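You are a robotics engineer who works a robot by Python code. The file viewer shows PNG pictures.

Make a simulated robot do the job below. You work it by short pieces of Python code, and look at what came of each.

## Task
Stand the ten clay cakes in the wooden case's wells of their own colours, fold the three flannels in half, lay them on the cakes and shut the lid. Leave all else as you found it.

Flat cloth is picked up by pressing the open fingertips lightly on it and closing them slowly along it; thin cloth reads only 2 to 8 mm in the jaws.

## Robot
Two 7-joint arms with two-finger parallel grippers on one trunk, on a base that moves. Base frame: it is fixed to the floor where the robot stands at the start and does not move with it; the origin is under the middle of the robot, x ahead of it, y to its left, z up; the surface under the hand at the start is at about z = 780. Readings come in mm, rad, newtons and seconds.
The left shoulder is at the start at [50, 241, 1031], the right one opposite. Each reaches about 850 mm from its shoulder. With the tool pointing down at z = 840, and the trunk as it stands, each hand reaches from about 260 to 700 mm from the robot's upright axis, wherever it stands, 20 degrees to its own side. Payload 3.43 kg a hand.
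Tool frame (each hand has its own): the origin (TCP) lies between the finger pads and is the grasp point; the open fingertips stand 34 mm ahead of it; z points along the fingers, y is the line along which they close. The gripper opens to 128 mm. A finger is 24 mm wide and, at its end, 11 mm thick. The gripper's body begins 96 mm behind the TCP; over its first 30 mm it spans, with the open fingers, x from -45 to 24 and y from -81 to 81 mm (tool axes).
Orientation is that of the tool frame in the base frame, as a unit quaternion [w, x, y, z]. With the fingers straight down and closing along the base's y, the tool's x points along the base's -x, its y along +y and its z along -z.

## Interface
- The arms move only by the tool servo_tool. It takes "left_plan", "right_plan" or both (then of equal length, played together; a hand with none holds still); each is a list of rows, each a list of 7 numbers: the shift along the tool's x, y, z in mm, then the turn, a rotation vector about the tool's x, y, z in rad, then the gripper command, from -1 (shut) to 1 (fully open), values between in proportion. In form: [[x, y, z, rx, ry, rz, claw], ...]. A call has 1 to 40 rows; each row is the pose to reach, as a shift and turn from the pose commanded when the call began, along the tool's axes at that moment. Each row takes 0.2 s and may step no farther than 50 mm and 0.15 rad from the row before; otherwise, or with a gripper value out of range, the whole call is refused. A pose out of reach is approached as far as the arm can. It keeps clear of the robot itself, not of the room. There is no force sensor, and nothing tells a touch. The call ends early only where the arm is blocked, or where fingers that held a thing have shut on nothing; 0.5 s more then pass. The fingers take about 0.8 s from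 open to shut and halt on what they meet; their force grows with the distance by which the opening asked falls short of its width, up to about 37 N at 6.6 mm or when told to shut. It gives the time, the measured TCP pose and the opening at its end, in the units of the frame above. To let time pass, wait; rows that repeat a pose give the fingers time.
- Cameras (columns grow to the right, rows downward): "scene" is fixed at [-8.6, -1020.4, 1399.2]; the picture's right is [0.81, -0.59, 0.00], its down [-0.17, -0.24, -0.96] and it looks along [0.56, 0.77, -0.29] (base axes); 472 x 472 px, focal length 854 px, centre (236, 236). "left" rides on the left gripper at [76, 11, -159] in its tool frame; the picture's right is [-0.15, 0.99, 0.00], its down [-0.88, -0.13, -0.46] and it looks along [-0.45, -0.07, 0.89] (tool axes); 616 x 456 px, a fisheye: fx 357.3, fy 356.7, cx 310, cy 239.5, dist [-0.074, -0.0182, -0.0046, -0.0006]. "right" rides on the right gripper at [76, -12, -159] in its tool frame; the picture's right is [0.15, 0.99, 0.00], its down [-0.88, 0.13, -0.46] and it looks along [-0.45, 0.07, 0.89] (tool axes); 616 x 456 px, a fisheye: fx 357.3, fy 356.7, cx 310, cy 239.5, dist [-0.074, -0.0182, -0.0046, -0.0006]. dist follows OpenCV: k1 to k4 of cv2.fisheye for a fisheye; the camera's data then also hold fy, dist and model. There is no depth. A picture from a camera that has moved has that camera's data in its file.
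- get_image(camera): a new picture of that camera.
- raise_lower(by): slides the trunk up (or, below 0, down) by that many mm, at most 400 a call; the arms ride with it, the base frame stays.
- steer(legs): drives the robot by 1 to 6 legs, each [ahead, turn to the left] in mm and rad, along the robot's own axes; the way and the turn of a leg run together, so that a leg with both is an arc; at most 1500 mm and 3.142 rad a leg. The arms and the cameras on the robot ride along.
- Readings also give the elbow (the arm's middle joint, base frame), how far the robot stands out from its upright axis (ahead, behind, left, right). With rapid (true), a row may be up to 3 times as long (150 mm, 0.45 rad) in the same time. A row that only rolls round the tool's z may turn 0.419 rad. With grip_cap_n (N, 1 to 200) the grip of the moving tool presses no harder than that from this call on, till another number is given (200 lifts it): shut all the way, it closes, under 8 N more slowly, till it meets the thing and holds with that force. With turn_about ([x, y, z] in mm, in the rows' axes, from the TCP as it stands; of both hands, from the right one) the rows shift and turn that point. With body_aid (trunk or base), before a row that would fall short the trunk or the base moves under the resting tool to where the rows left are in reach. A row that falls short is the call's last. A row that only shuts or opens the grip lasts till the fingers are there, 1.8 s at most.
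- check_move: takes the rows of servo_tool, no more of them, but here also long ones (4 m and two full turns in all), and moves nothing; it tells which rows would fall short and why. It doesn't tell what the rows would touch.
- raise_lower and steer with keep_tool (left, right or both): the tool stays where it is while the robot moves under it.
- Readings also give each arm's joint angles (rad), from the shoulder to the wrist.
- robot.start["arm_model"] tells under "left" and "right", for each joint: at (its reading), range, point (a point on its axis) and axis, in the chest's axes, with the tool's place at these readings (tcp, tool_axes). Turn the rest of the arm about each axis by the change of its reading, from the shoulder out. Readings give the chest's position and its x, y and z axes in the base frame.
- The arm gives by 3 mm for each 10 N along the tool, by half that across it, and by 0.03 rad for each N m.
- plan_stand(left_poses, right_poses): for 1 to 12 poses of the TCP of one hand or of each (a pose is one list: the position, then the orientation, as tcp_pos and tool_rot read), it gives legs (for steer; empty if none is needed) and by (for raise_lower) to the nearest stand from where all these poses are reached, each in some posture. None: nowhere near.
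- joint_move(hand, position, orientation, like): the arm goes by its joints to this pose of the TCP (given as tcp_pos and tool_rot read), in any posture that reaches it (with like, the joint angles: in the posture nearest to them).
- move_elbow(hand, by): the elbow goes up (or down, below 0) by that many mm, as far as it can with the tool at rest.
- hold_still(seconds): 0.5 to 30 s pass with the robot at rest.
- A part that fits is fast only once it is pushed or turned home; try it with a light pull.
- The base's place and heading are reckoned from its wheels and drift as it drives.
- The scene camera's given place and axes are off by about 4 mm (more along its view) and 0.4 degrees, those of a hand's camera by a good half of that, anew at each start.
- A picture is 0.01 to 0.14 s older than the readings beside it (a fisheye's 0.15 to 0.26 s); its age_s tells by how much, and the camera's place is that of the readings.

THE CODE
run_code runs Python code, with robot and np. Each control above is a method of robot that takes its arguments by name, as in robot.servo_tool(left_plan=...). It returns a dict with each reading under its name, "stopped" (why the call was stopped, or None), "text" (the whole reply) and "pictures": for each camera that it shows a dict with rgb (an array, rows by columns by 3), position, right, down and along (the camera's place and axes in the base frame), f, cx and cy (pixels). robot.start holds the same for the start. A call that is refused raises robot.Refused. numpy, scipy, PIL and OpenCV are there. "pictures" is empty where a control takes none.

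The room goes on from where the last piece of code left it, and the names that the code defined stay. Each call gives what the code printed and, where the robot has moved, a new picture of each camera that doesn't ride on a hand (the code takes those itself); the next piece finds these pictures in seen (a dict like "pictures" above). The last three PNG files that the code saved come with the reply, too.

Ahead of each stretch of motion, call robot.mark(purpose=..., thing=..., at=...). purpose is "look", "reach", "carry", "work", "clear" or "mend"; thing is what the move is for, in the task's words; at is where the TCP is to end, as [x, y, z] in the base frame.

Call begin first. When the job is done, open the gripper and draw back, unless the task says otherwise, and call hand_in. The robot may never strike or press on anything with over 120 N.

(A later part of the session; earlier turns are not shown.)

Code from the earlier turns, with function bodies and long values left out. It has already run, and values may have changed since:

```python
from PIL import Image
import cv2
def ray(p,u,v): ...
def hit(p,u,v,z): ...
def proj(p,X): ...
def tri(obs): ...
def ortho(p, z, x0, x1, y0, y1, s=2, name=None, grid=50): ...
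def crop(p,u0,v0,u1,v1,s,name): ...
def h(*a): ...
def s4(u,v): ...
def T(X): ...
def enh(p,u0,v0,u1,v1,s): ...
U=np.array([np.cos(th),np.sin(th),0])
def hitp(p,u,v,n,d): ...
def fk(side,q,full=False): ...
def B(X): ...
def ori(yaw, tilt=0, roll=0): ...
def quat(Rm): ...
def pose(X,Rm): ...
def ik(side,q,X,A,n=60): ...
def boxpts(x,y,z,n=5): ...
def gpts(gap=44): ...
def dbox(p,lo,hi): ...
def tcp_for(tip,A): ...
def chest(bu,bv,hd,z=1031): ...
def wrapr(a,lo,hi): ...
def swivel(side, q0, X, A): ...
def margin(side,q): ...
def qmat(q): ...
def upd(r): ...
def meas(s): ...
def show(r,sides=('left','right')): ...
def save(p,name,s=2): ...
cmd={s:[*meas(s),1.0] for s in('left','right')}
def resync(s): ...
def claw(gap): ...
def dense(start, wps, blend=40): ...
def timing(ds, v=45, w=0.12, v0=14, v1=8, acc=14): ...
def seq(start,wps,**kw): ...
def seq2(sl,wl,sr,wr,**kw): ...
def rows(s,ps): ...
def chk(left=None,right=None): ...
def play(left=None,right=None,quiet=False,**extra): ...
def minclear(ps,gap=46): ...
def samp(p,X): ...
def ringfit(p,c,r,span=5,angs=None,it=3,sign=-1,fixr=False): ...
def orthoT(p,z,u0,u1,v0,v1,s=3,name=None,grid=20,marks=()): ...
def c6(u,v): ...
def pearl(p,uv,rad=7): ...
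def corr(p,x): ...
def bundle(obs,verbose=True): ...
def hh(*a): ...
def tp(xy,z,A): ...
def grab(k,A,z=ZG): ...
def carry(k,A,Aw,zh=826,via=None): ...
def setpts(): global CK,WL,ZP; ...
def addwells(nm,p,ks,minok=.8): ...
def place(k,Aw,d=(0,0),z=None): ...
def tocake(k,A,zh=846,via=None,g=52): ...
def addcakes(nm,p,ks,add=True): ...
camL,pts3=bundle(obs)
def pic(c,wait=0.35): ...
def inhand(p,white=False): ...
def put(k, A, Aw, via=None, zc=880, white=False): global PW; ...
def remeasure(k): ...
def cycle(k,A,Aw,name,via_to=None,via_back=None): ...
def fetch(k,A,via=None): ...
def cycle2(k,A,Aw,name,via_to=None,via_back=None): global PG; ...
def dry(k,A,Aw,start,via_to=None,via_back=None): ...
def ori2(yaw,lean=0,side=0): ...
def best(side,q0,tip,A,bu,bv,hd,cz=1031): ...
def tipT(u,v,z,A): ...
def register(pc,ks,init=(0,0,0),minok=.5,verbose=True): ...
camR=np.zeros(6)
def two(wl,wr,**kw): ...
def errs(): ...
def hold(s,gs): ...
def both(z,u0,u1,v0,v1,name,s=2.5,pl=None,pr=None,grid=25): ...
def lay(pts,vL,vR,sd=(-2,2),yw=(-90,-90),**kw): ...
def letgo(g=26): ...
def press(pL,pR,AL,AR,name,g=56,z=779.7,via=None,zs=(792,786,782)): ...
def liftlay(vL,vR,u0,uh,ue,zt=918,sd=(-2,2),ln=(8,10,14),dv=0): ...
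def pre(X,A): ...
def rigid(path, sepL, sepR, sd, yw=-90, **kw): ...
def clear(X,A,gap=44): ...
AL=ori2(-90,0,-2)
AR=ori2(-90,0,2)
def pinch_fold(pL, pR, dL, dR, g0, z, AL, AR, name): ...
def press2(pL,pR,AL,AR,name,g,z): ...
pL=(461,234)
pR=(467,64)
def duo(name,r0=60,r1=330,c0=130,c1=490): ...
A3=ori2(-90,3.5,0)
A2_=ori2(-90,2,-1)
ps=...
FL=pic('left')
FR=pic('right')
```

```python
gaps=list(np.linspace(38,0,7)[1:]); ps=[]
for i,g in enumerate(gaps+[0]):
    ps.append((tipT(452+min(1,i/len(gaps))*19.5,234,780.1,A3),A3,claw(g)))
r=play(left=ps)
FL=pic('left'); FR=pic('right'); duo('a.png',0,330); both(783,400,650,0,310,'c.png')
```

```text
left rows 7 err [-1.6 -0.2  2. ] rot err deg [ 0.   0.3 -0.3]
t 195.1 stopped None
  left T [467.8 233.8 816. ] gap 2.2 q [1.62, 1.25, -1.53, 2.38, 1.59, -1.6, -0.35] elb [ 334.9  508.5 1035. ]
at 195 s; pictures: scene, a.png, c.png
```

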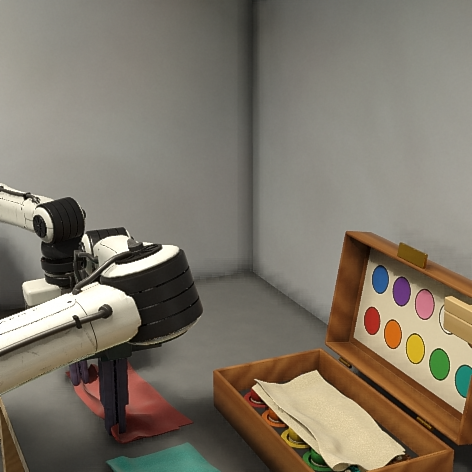

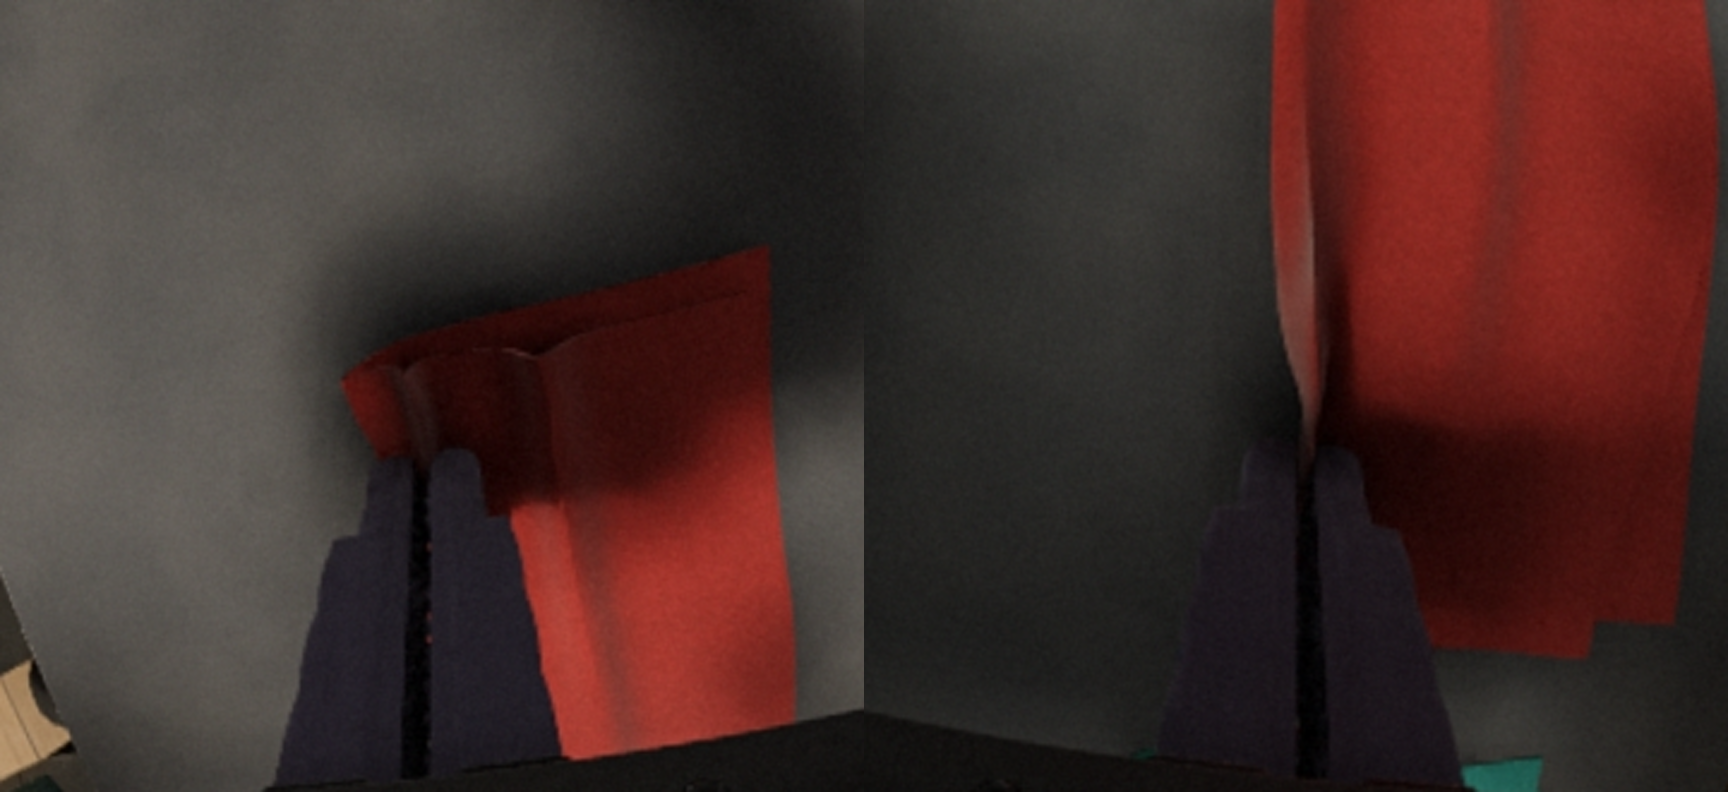

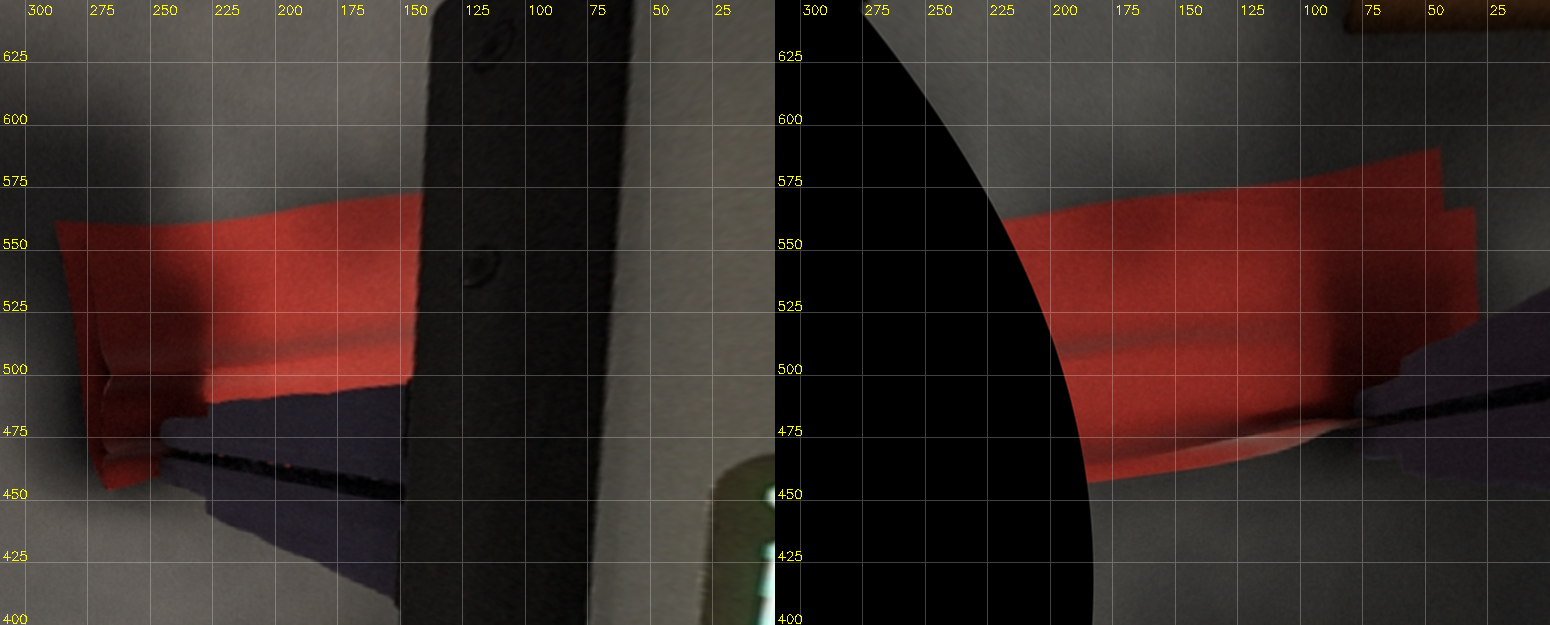

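```python
path=[(480,149,935,3,4,50),(630,35,988,2,16,80),(800,-95,972,1,30)]
a,b=rigid(path,(0,85.3,0),(0,-85.3,0),(0,2),v=32,v0=8,v1=4,acc=6)
c=chk(a,b); print(len(a),minclear(a,4),minclear(b,4))
if 'every row' in c['text']:
    robot.mark(purpose='carry',thing='red flannel',at=a[-1][0].tolist())
    r=play(a,b)
    FL=pic('left',.6); FR=pic('right'); save(FL,'a.png'); save(FR,'b.png'); Sx=pic('scene'); crop(Sx,270,250,472,472,5,'c.png')
```

```text
every row is in reach
23 {'left': 261, 'back': 128, 'lid': 43, 'case': 131} {'left': 438, 'back': 125, 'lid': 40, 'case': 110}
left rows 23 err [-0.4 -1.  -0.6] rot err deg [ 0.3 -0.1  0.1]
right rows 23 err [-0.1 -0.4 -0.2] rot err deg [-0.   0.1  0. ]
t 200.2 stopped None
  left T [ 781.1  -11.  1000.8] gap 2.2 q [1.91, 0.1, -1.56, 0.97, 1.39, -1.5, -0.61] elb [ 485.3  218.2 1133. ]
  right T [ 784.4 -182.1 1001.2] gap 2.2 q [1.94, 0.32, -1.65, 1.03, -1.56, 1.34, -0.96] elb [ 421.  -351.2 1137. ]
at 201 s; pictures: scene, a.png, b.png, c.png
```

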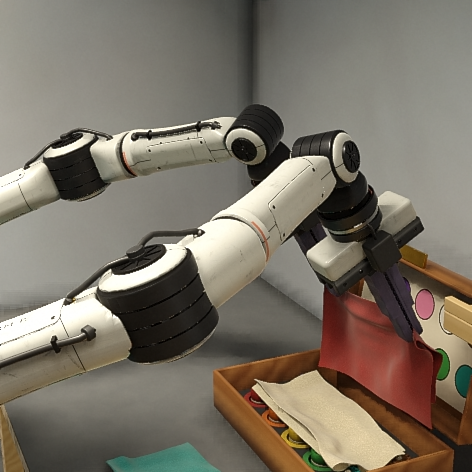

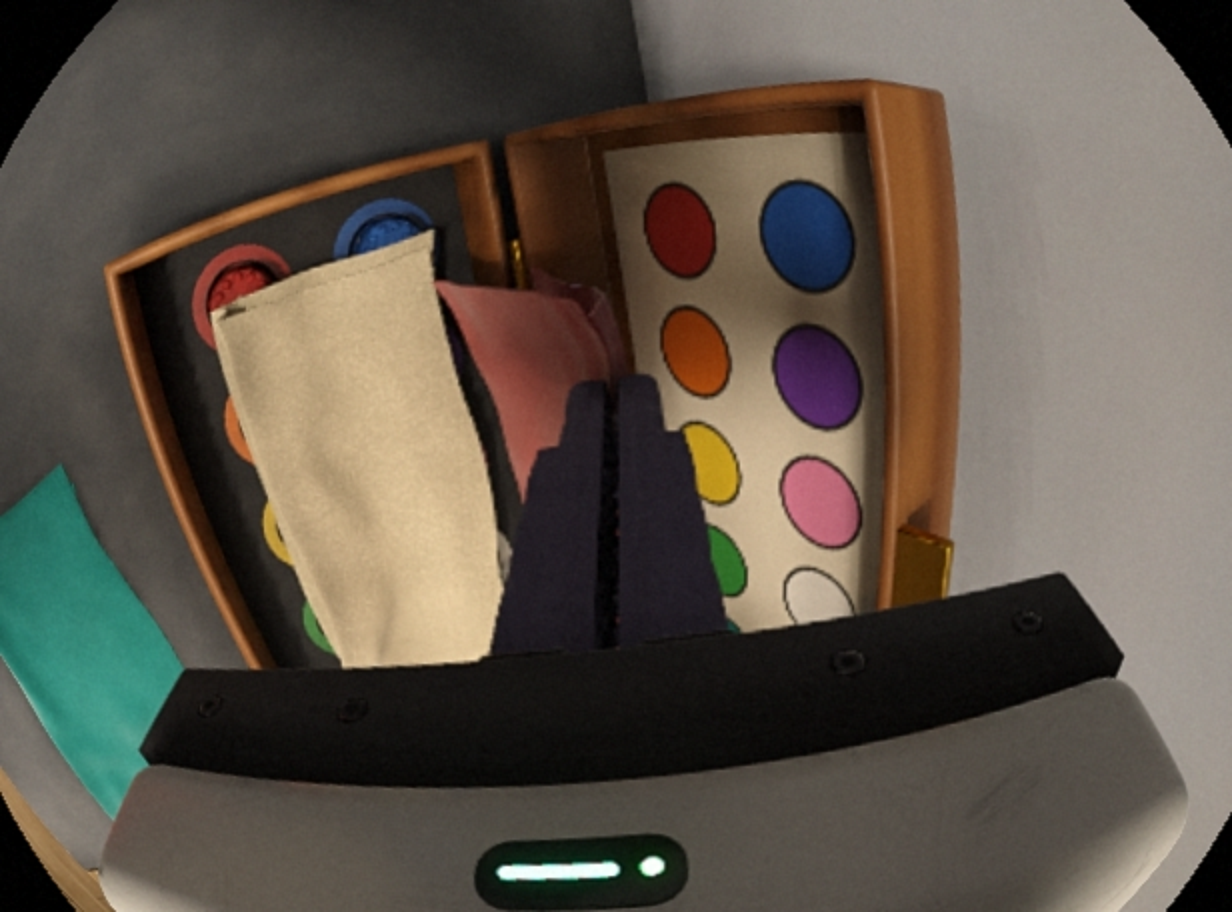

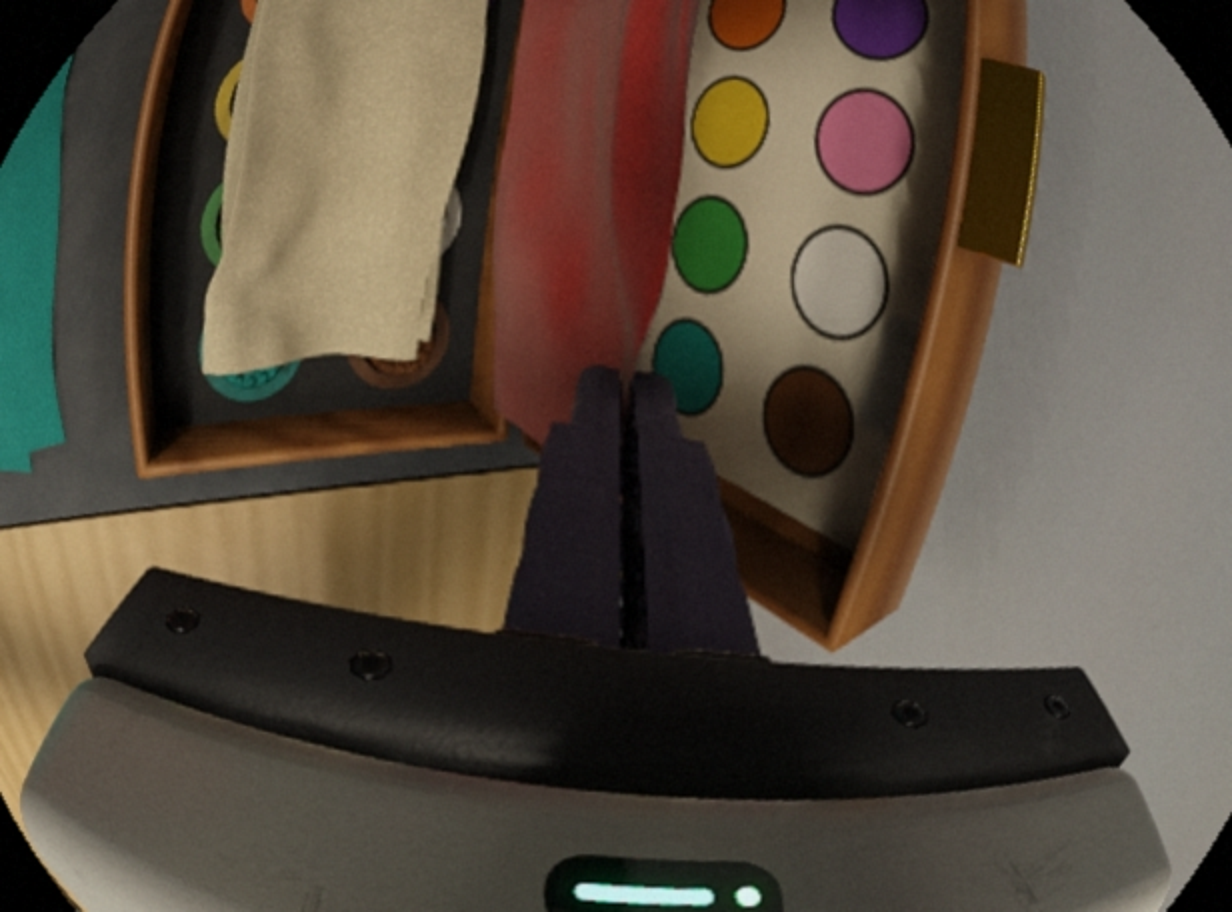

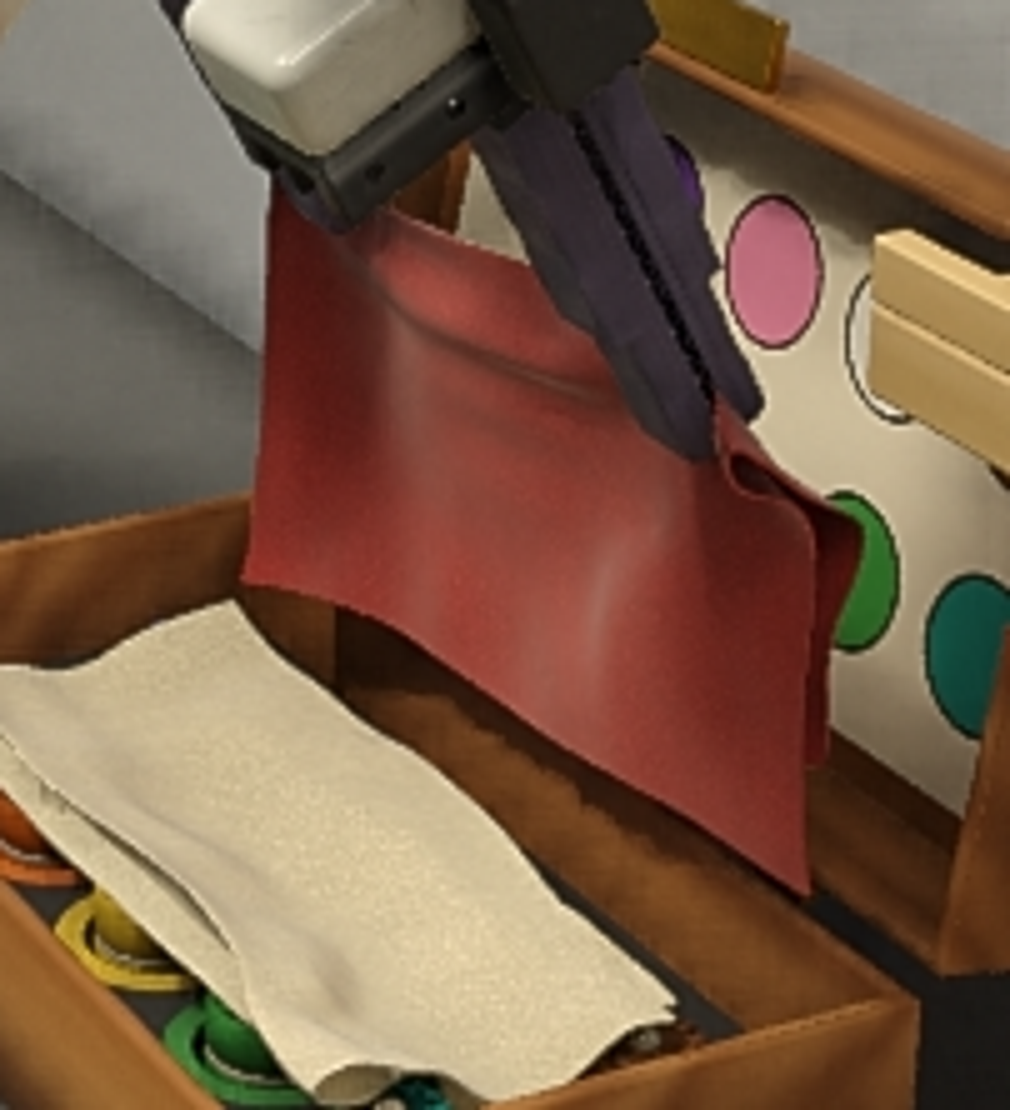

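```python
cFL=corr(FL,camL); cFR=corr(FR,camR)
def s5(u,v): return (270+u/5-.4,250+v/5-.4)
# calibrate the scene camera on the case's corners
known=[(B([639.9,-253,837]),None)]
for nm,o in {'near-left':[(Sx,*s5(245,582)),(cFL,437/2,283/2)],'near-right':[(Sx,*s5(808,895)),(cFR,497/2,418/2)],'beige far-left':[(Sx,*s5(233,601)),(cFL,434/2,230/2)],'lid bottom right':[(Sx,*s5(915,998)),(cFR,505/2,440/2)]}.items():
    X,res=tri(o); print(nm,T(X),res)
for uu in(800,808,816): print('far-right',T(hitp(Sx,*s5(825,765),U,uu)),'far-left',T(hitp(cFL,535/2,270/2,U,uu)))
a_=FL['rgb'][110:260,200:340].astype(float)/255
Image.fromarray((cv2.resize(a_,None,fx=8,fy=8,interpolation=cv2.INTER_CUBIC).clip(0,1)**.6*255).astype(np.uint8)).save('a.png')
```

```text
near-left [789.7  20.1 835.7] [2.1 2.1]
near-right [ 812.9 -228.5  856. ] [0.8 0.8]
beige far-left [798.1  43.1 817.4] [2.7 2.7]
lid bottom right [ 829.3 -250.4  834.3] [2.2 2.2]
far-right [ 800.  -248.8  905.2] far-left [800.   29.5 923.5]
far-right [ 808.  -238.6  898.5] far-left [808.   26.3 903.7]
far-right [ 816.  -228.4  891.7] far-left [816.   23.1 883.9]
at 201 s; pictures: a.png
```

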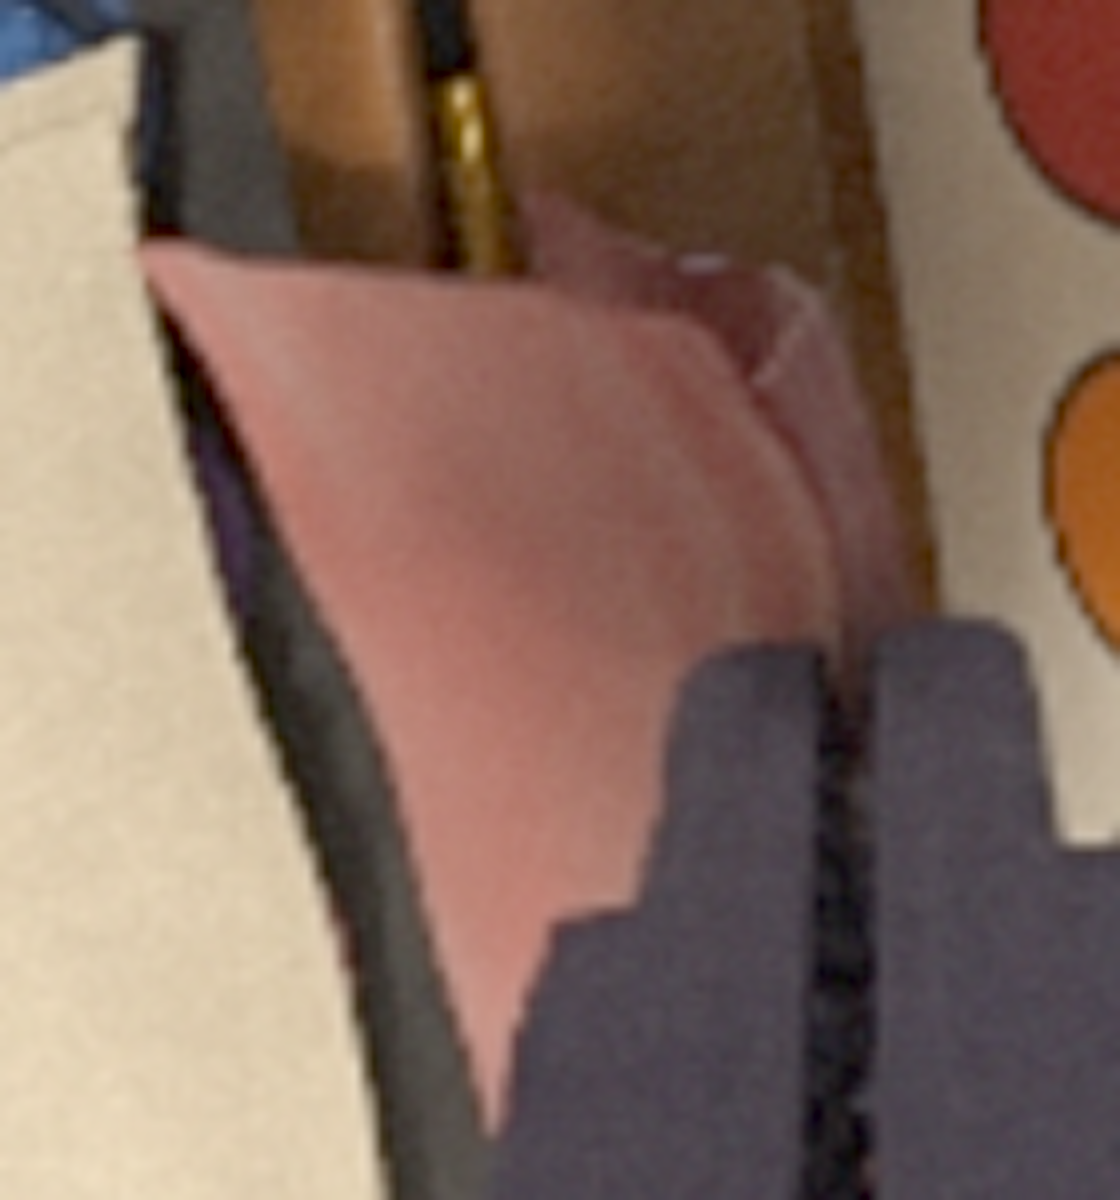

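```python
path=[(770,-70,995,1,26,40),(600,70,995,0,12,80),(438,150,938,0,0)]
a,b=rigid(path,(0,85.3,0),(0,-85.3,0),(0,2),v=34,v0=8,v1=4,acc=6)
sv=[list(cmd['left']),list(cmd['right'])]; cmd['left']=list(a[-1]); cmd['right']=list(b[-1])
a2,b2=rigid([(455,150,914,0,-2,20),(565,150,803,0,-14,20),(584,150,792,0,-15)],(0,85.3,0),(0,-85.3,0),(0,2),v=19,v0=10,v1=5,acc=6)
cmd['left'],cmd['right']=sv
a=a+[a[-1]]+a2; b=b+[b[-1]]+b2
print(len(a)); c=chk(a[:40],b[:40]); print(minclear(a,4),minclear(b,4))
if 'every row' in c['text']:
    robot.mark(purpose='mend',thing='red flannel',at=a[-1][0].tolist())
    r=play(a,b)
    FL=pic('left'); FR=pic('right'); duo('a.png',0,330); both(783,400,650,0,310,'c.png')
```

```text
35
every row is in reach
{'left': 261, 'back': 133, 'lid': 49, 'case': 124} {'left': 438, 'back': 130, 'lid': 46, 'case': 24}
left rows 35 err [ 0.3 -0.4  0.3] rot err deg [-0.1  0.1 -0.3]
right rows 35 err [-0.2 -0.5 -0.2] rot err deg [ 0.2 -0.2  0. ]
t 208.2 stopped None
  left T [593.1 234.9 825.1] gap 2.2 q [1.71, 0.86, -1.7, 1.56, 1.85, -1.73, -0.78] elb [ 428.4  433.  1058. ]
  right T [592.6  63.1 824.6] gap 2.2 q [1.67, -0.3, -1.69, 0.68, -1.17, 1.68, -0.68] elb [ 447.3 -165.1 1055. ]
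at 208 s; pictures: scene, a.png, c.png
```

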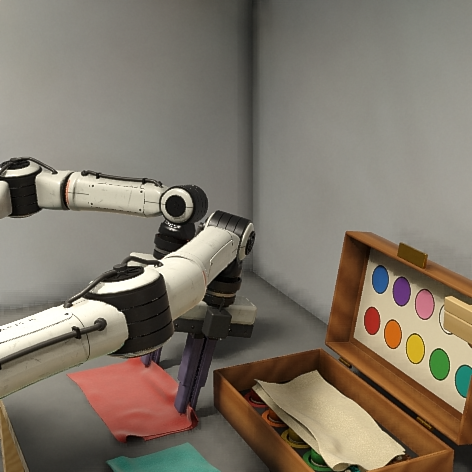

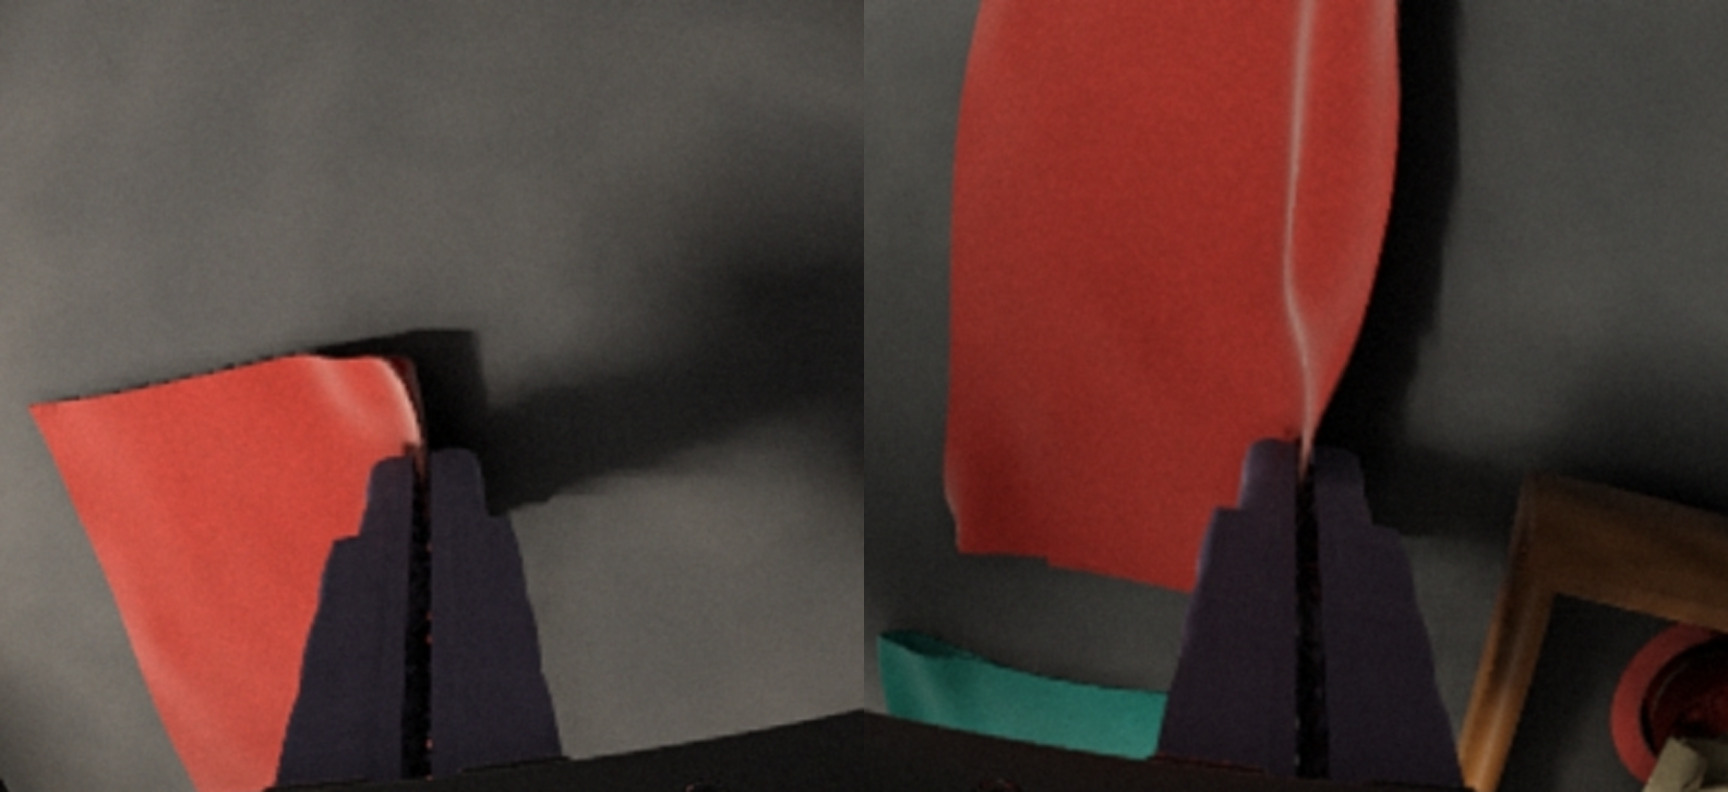

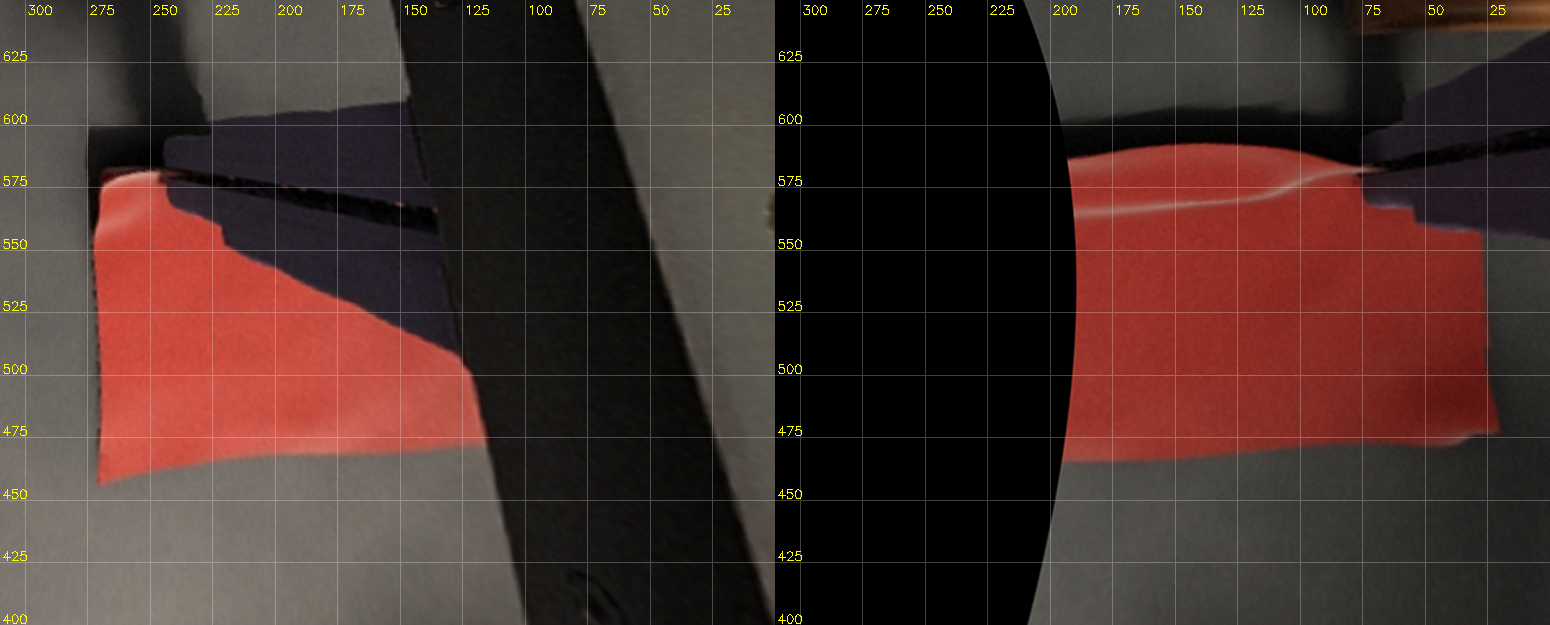

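```python
Sx=pic('scene'); crop(Sx,50,340,230,472,7,'a.png'); save(FL,'b.png')
```

```text
at 208 s; pictures: a.png, b.png
```

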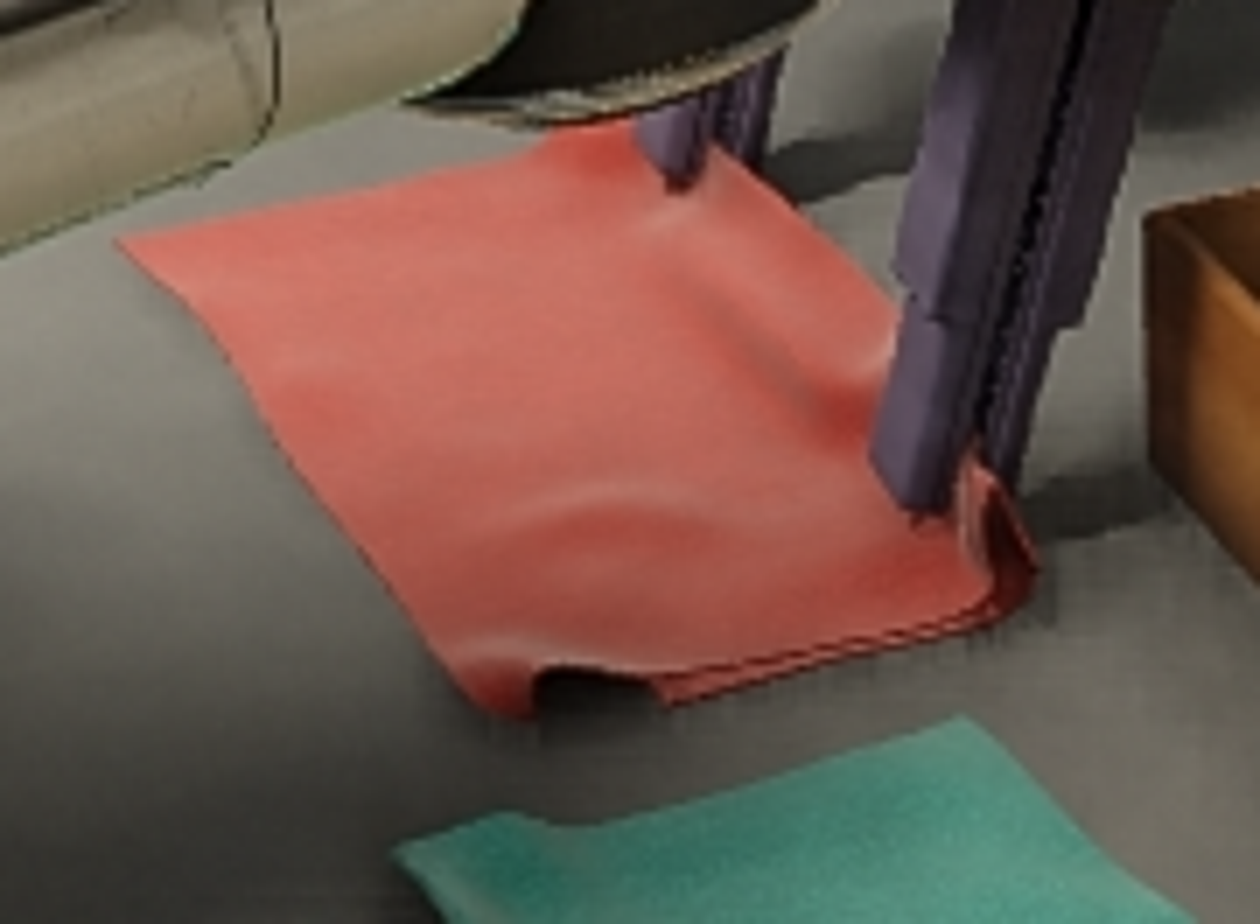

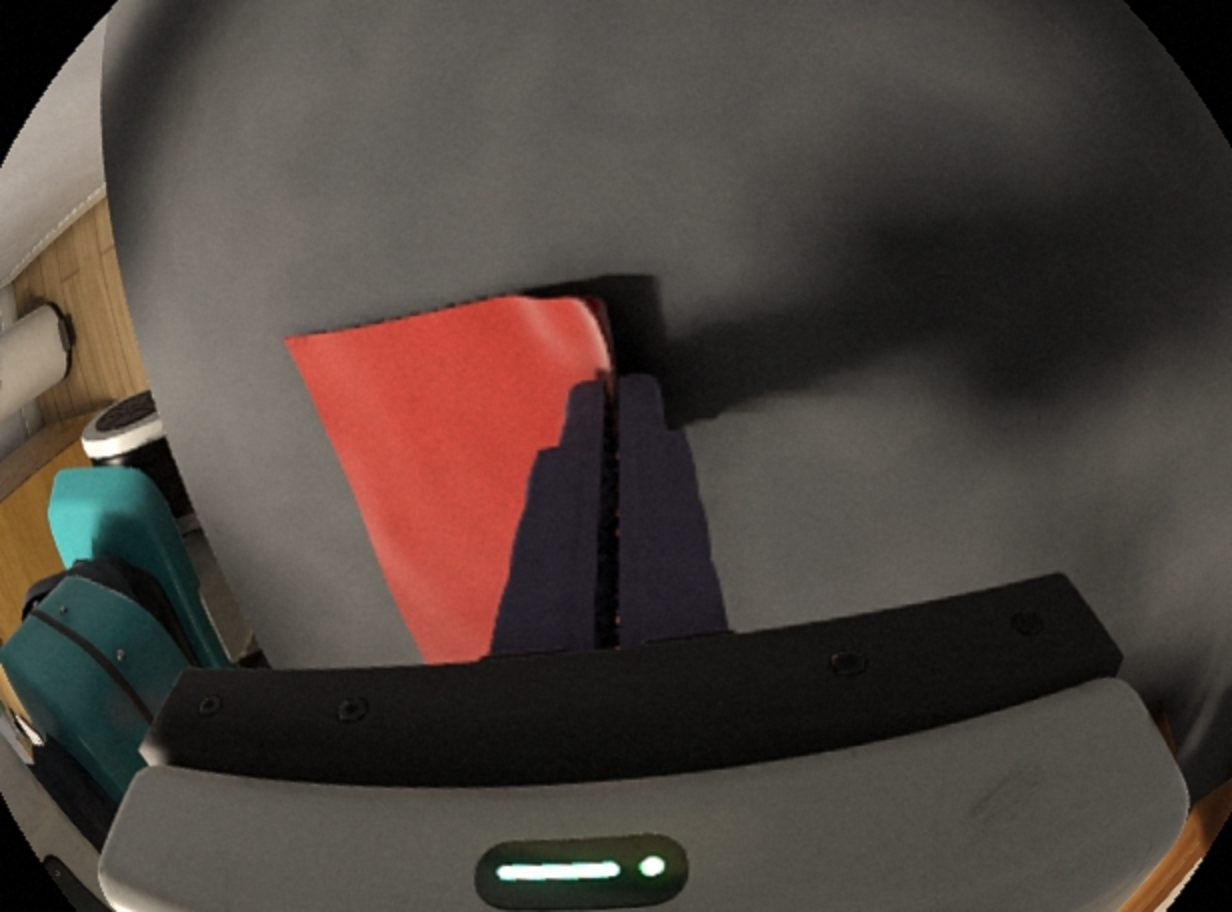

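```python
robot.mark(purpose='mend',thing='red flannel',at=tipT(588,235,825,AL).tolist())
letgo(28)
AL=ori2(-90,0,0); AR=ori2(-90,0,2)
a,b=two([(tipT(586,235,828,AL),AL,claw(44))],[(tipT(586,65,828,AR),AR,claw(44))],v=30)
r=play(a,b)
FL=pic('left'); FR=pic('right'); duo('a.png',0,330); both(784,400,650,0,310,'c.png'); Sx=pic('scene'); crop(Sx,50,340,230,472,7,'b.png')
```

```text
left rows 4 err [0.5 0.1 0.6] rot err deg [ 0.1 -0.3 -0.2]
right rows 4 err [ 0.4 -0.7 -0.1] rot err deg [0.1 0.1 0. ]
t 210.4 stopped None
  left T [586.5 235.1 862.6] gap 45.1 q [1.83, 1.0, -1.68, 1.85, 1.74, -1.64, -0.63] elb [ 393.6  465.2 1075. ]
  right T [586.4  63.1 861.9] gap 42.2 q [1.82, -0.14, -1.69, 1.13, -1.27, 1.51, -0.41] elb [ 448.5 -211.9 1101. ]
at 210 s; pictures: scene, a.png, c.png, b.png
```

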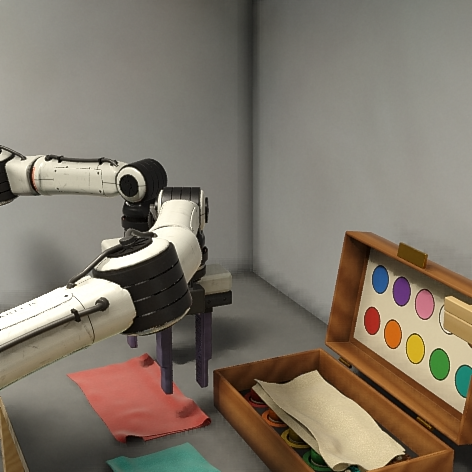

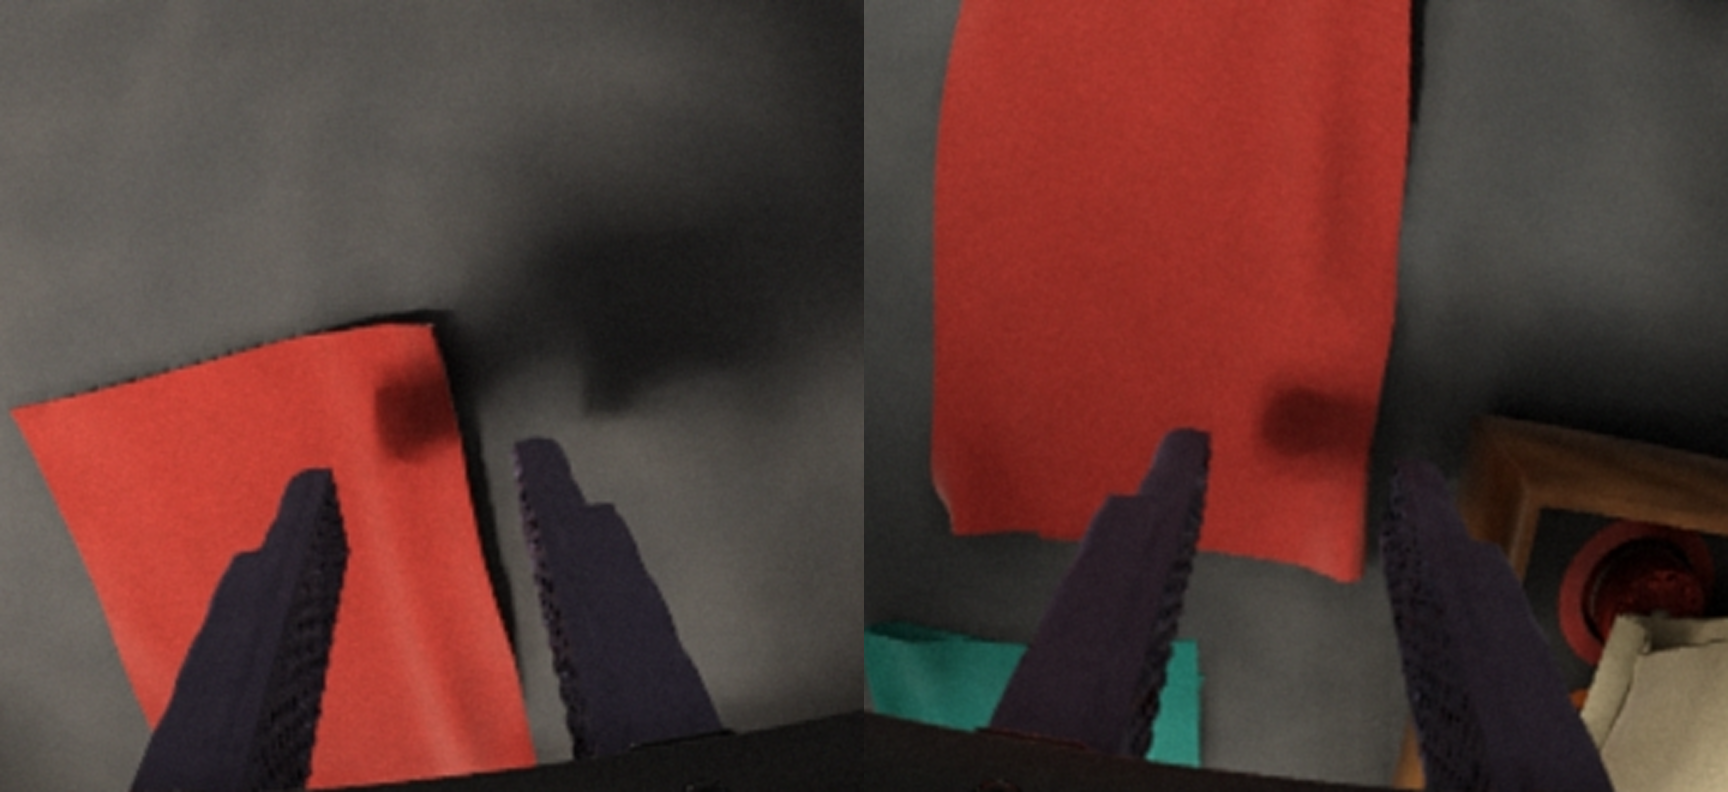

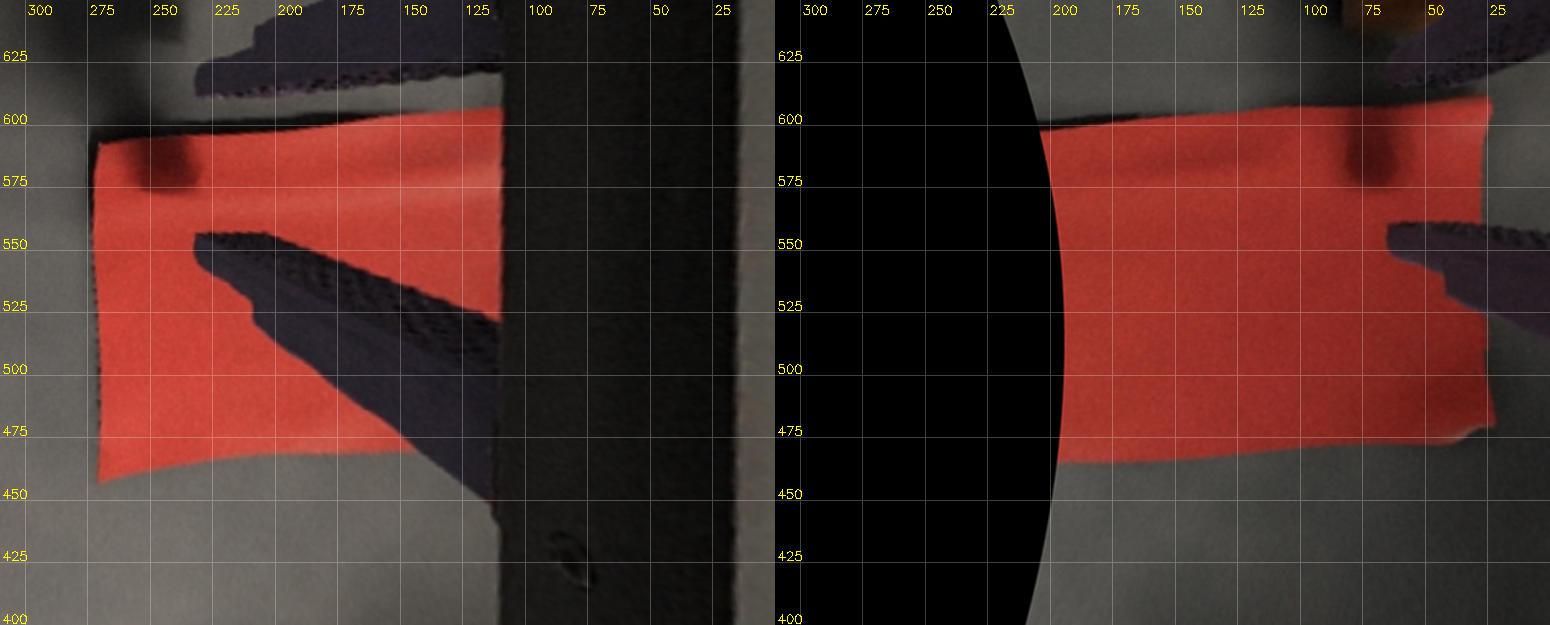

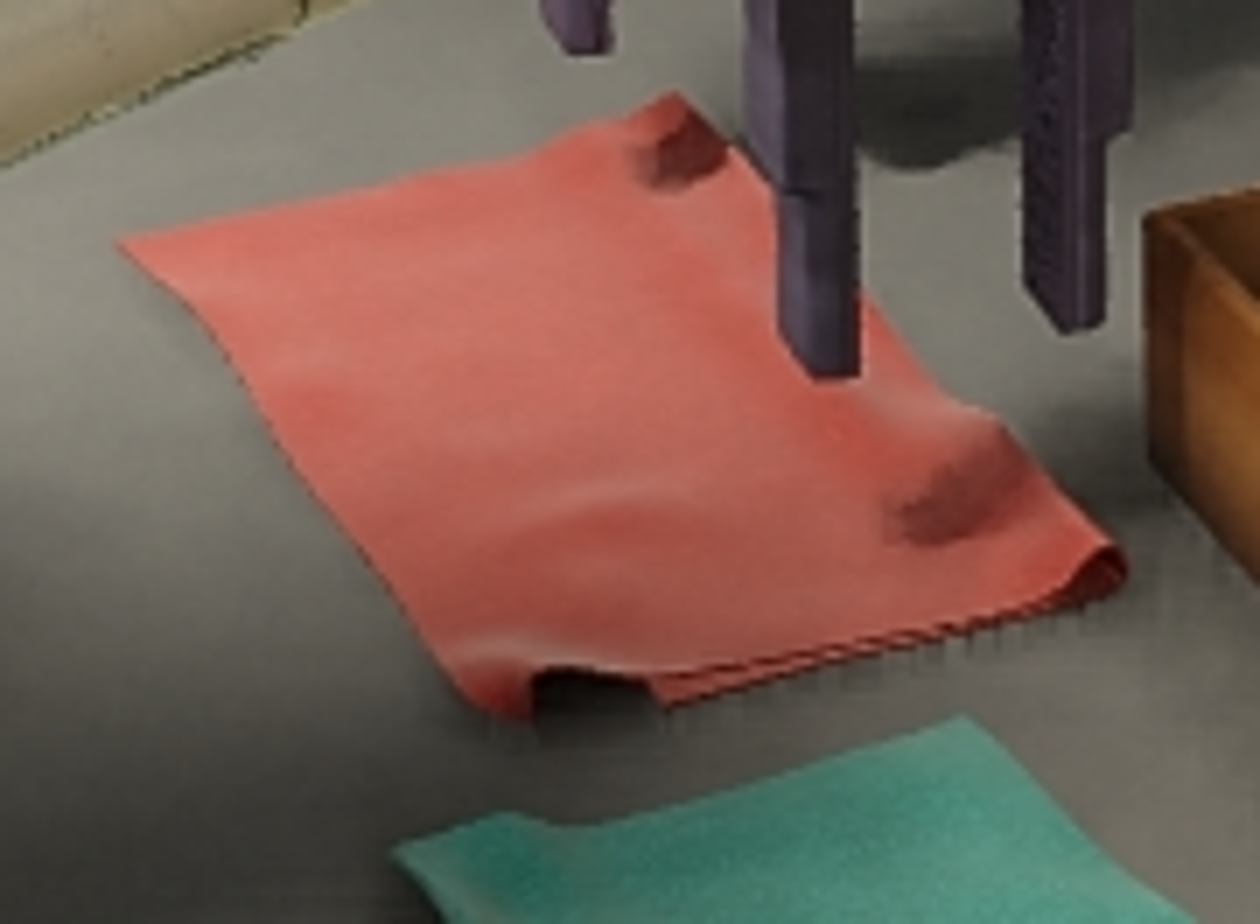

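```python
def repinch(cL,cR,gL,gR,eL,eR,vL,vR,AL,AR,z=780.2,n=7):
    a,b=two([(tipT(cL,vL,800,AL),AL,claw(gL))],[(tipT(cR,vR,800,AR),AR,claw(gR))],v=20,v1=10)
    for zz in(792,786,782.5,z,z):
        a.append((tipT(cL,vL,zz,AL),AL,claw(gL))); b.append((tipT(cR,vR,zz,AR),AR,claw(gR)))
    r=play(a,b)
    if r['stopped']: return r
    a=[];b=[]
    for i in range(n+1):
        f=i/n; k=max(0,1-(i+1)/n)
        a.append((tipT(cL+f*(eL-cL),vL,z,AL),AL,claw(gL*k))); b.append((tipT(cR+f*(eR-cR),vR,z,AR),AR,claw(gR*k)))
    return play(a,b)
AL=ori2(-90,1,0); AR=ori2(-90,1,1)
robot.mark(purpose='mend',thing='red flannel',at=tipT(604,235,781,AL).tolist())
r=repinch(588.5,589.5,34,40,605.5,609.5,235,65,AL,AR,n=6)
FL=pic('left'); FR=pic('right'); duo('a.png',0,330); both(783,400,650,0,310,'c.png'); Sx=pic('scene'); crop(Sx,50,340,230,472,7,'b.png')
```

```text
left rows 8 err [ 0.3 -0.3  2.2] rot err deg [ 0.  -0.2 -0.3]
right rows 8 err [ 0.7 -0.4  2.2] rot err deg [ 0.3  0.1 -0.1]
t 212.2 stopped None
  left T [588.2 234.7 816.4] gap 33.6 q [1.77, 1.01, -1.75, 1.88, 1.65, -1.52, -0.62] elb [ 394.2  467.4 1062. ]
  right T [589.6  64.  816.4] gap 39.1 q [1.74, -0.15, -1.74, 1.14, -1.33, 1.44, -0.4] elb [ 453.  -208.9 1079. ]
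left rows 7 err [-1.7 -1.   1.9] rot err deg [ 0.4  0.2 -0.2]
right rows 7 err [-1.8 -0.2  2. ] rot err deg [0.1 0.3 0.1]
t 214.7 stopped None
  left T [603.2 234.  816.1] gap 1.9 q [1.76, 0.97, -1.74, 1.81, 1.66, -1.52, -0.66] elb [ 403.2  459.1 1062. ]
  right T [607.1  64.2 816.2] gap 2.6 q [1.73, -0.19, -1.75, 1.03, -1.33, 1.46, -0.47] elb [ 452.5 -197.7 1074. ]
at 215 s; pictures: scene, a.png, c.png, b.png
```

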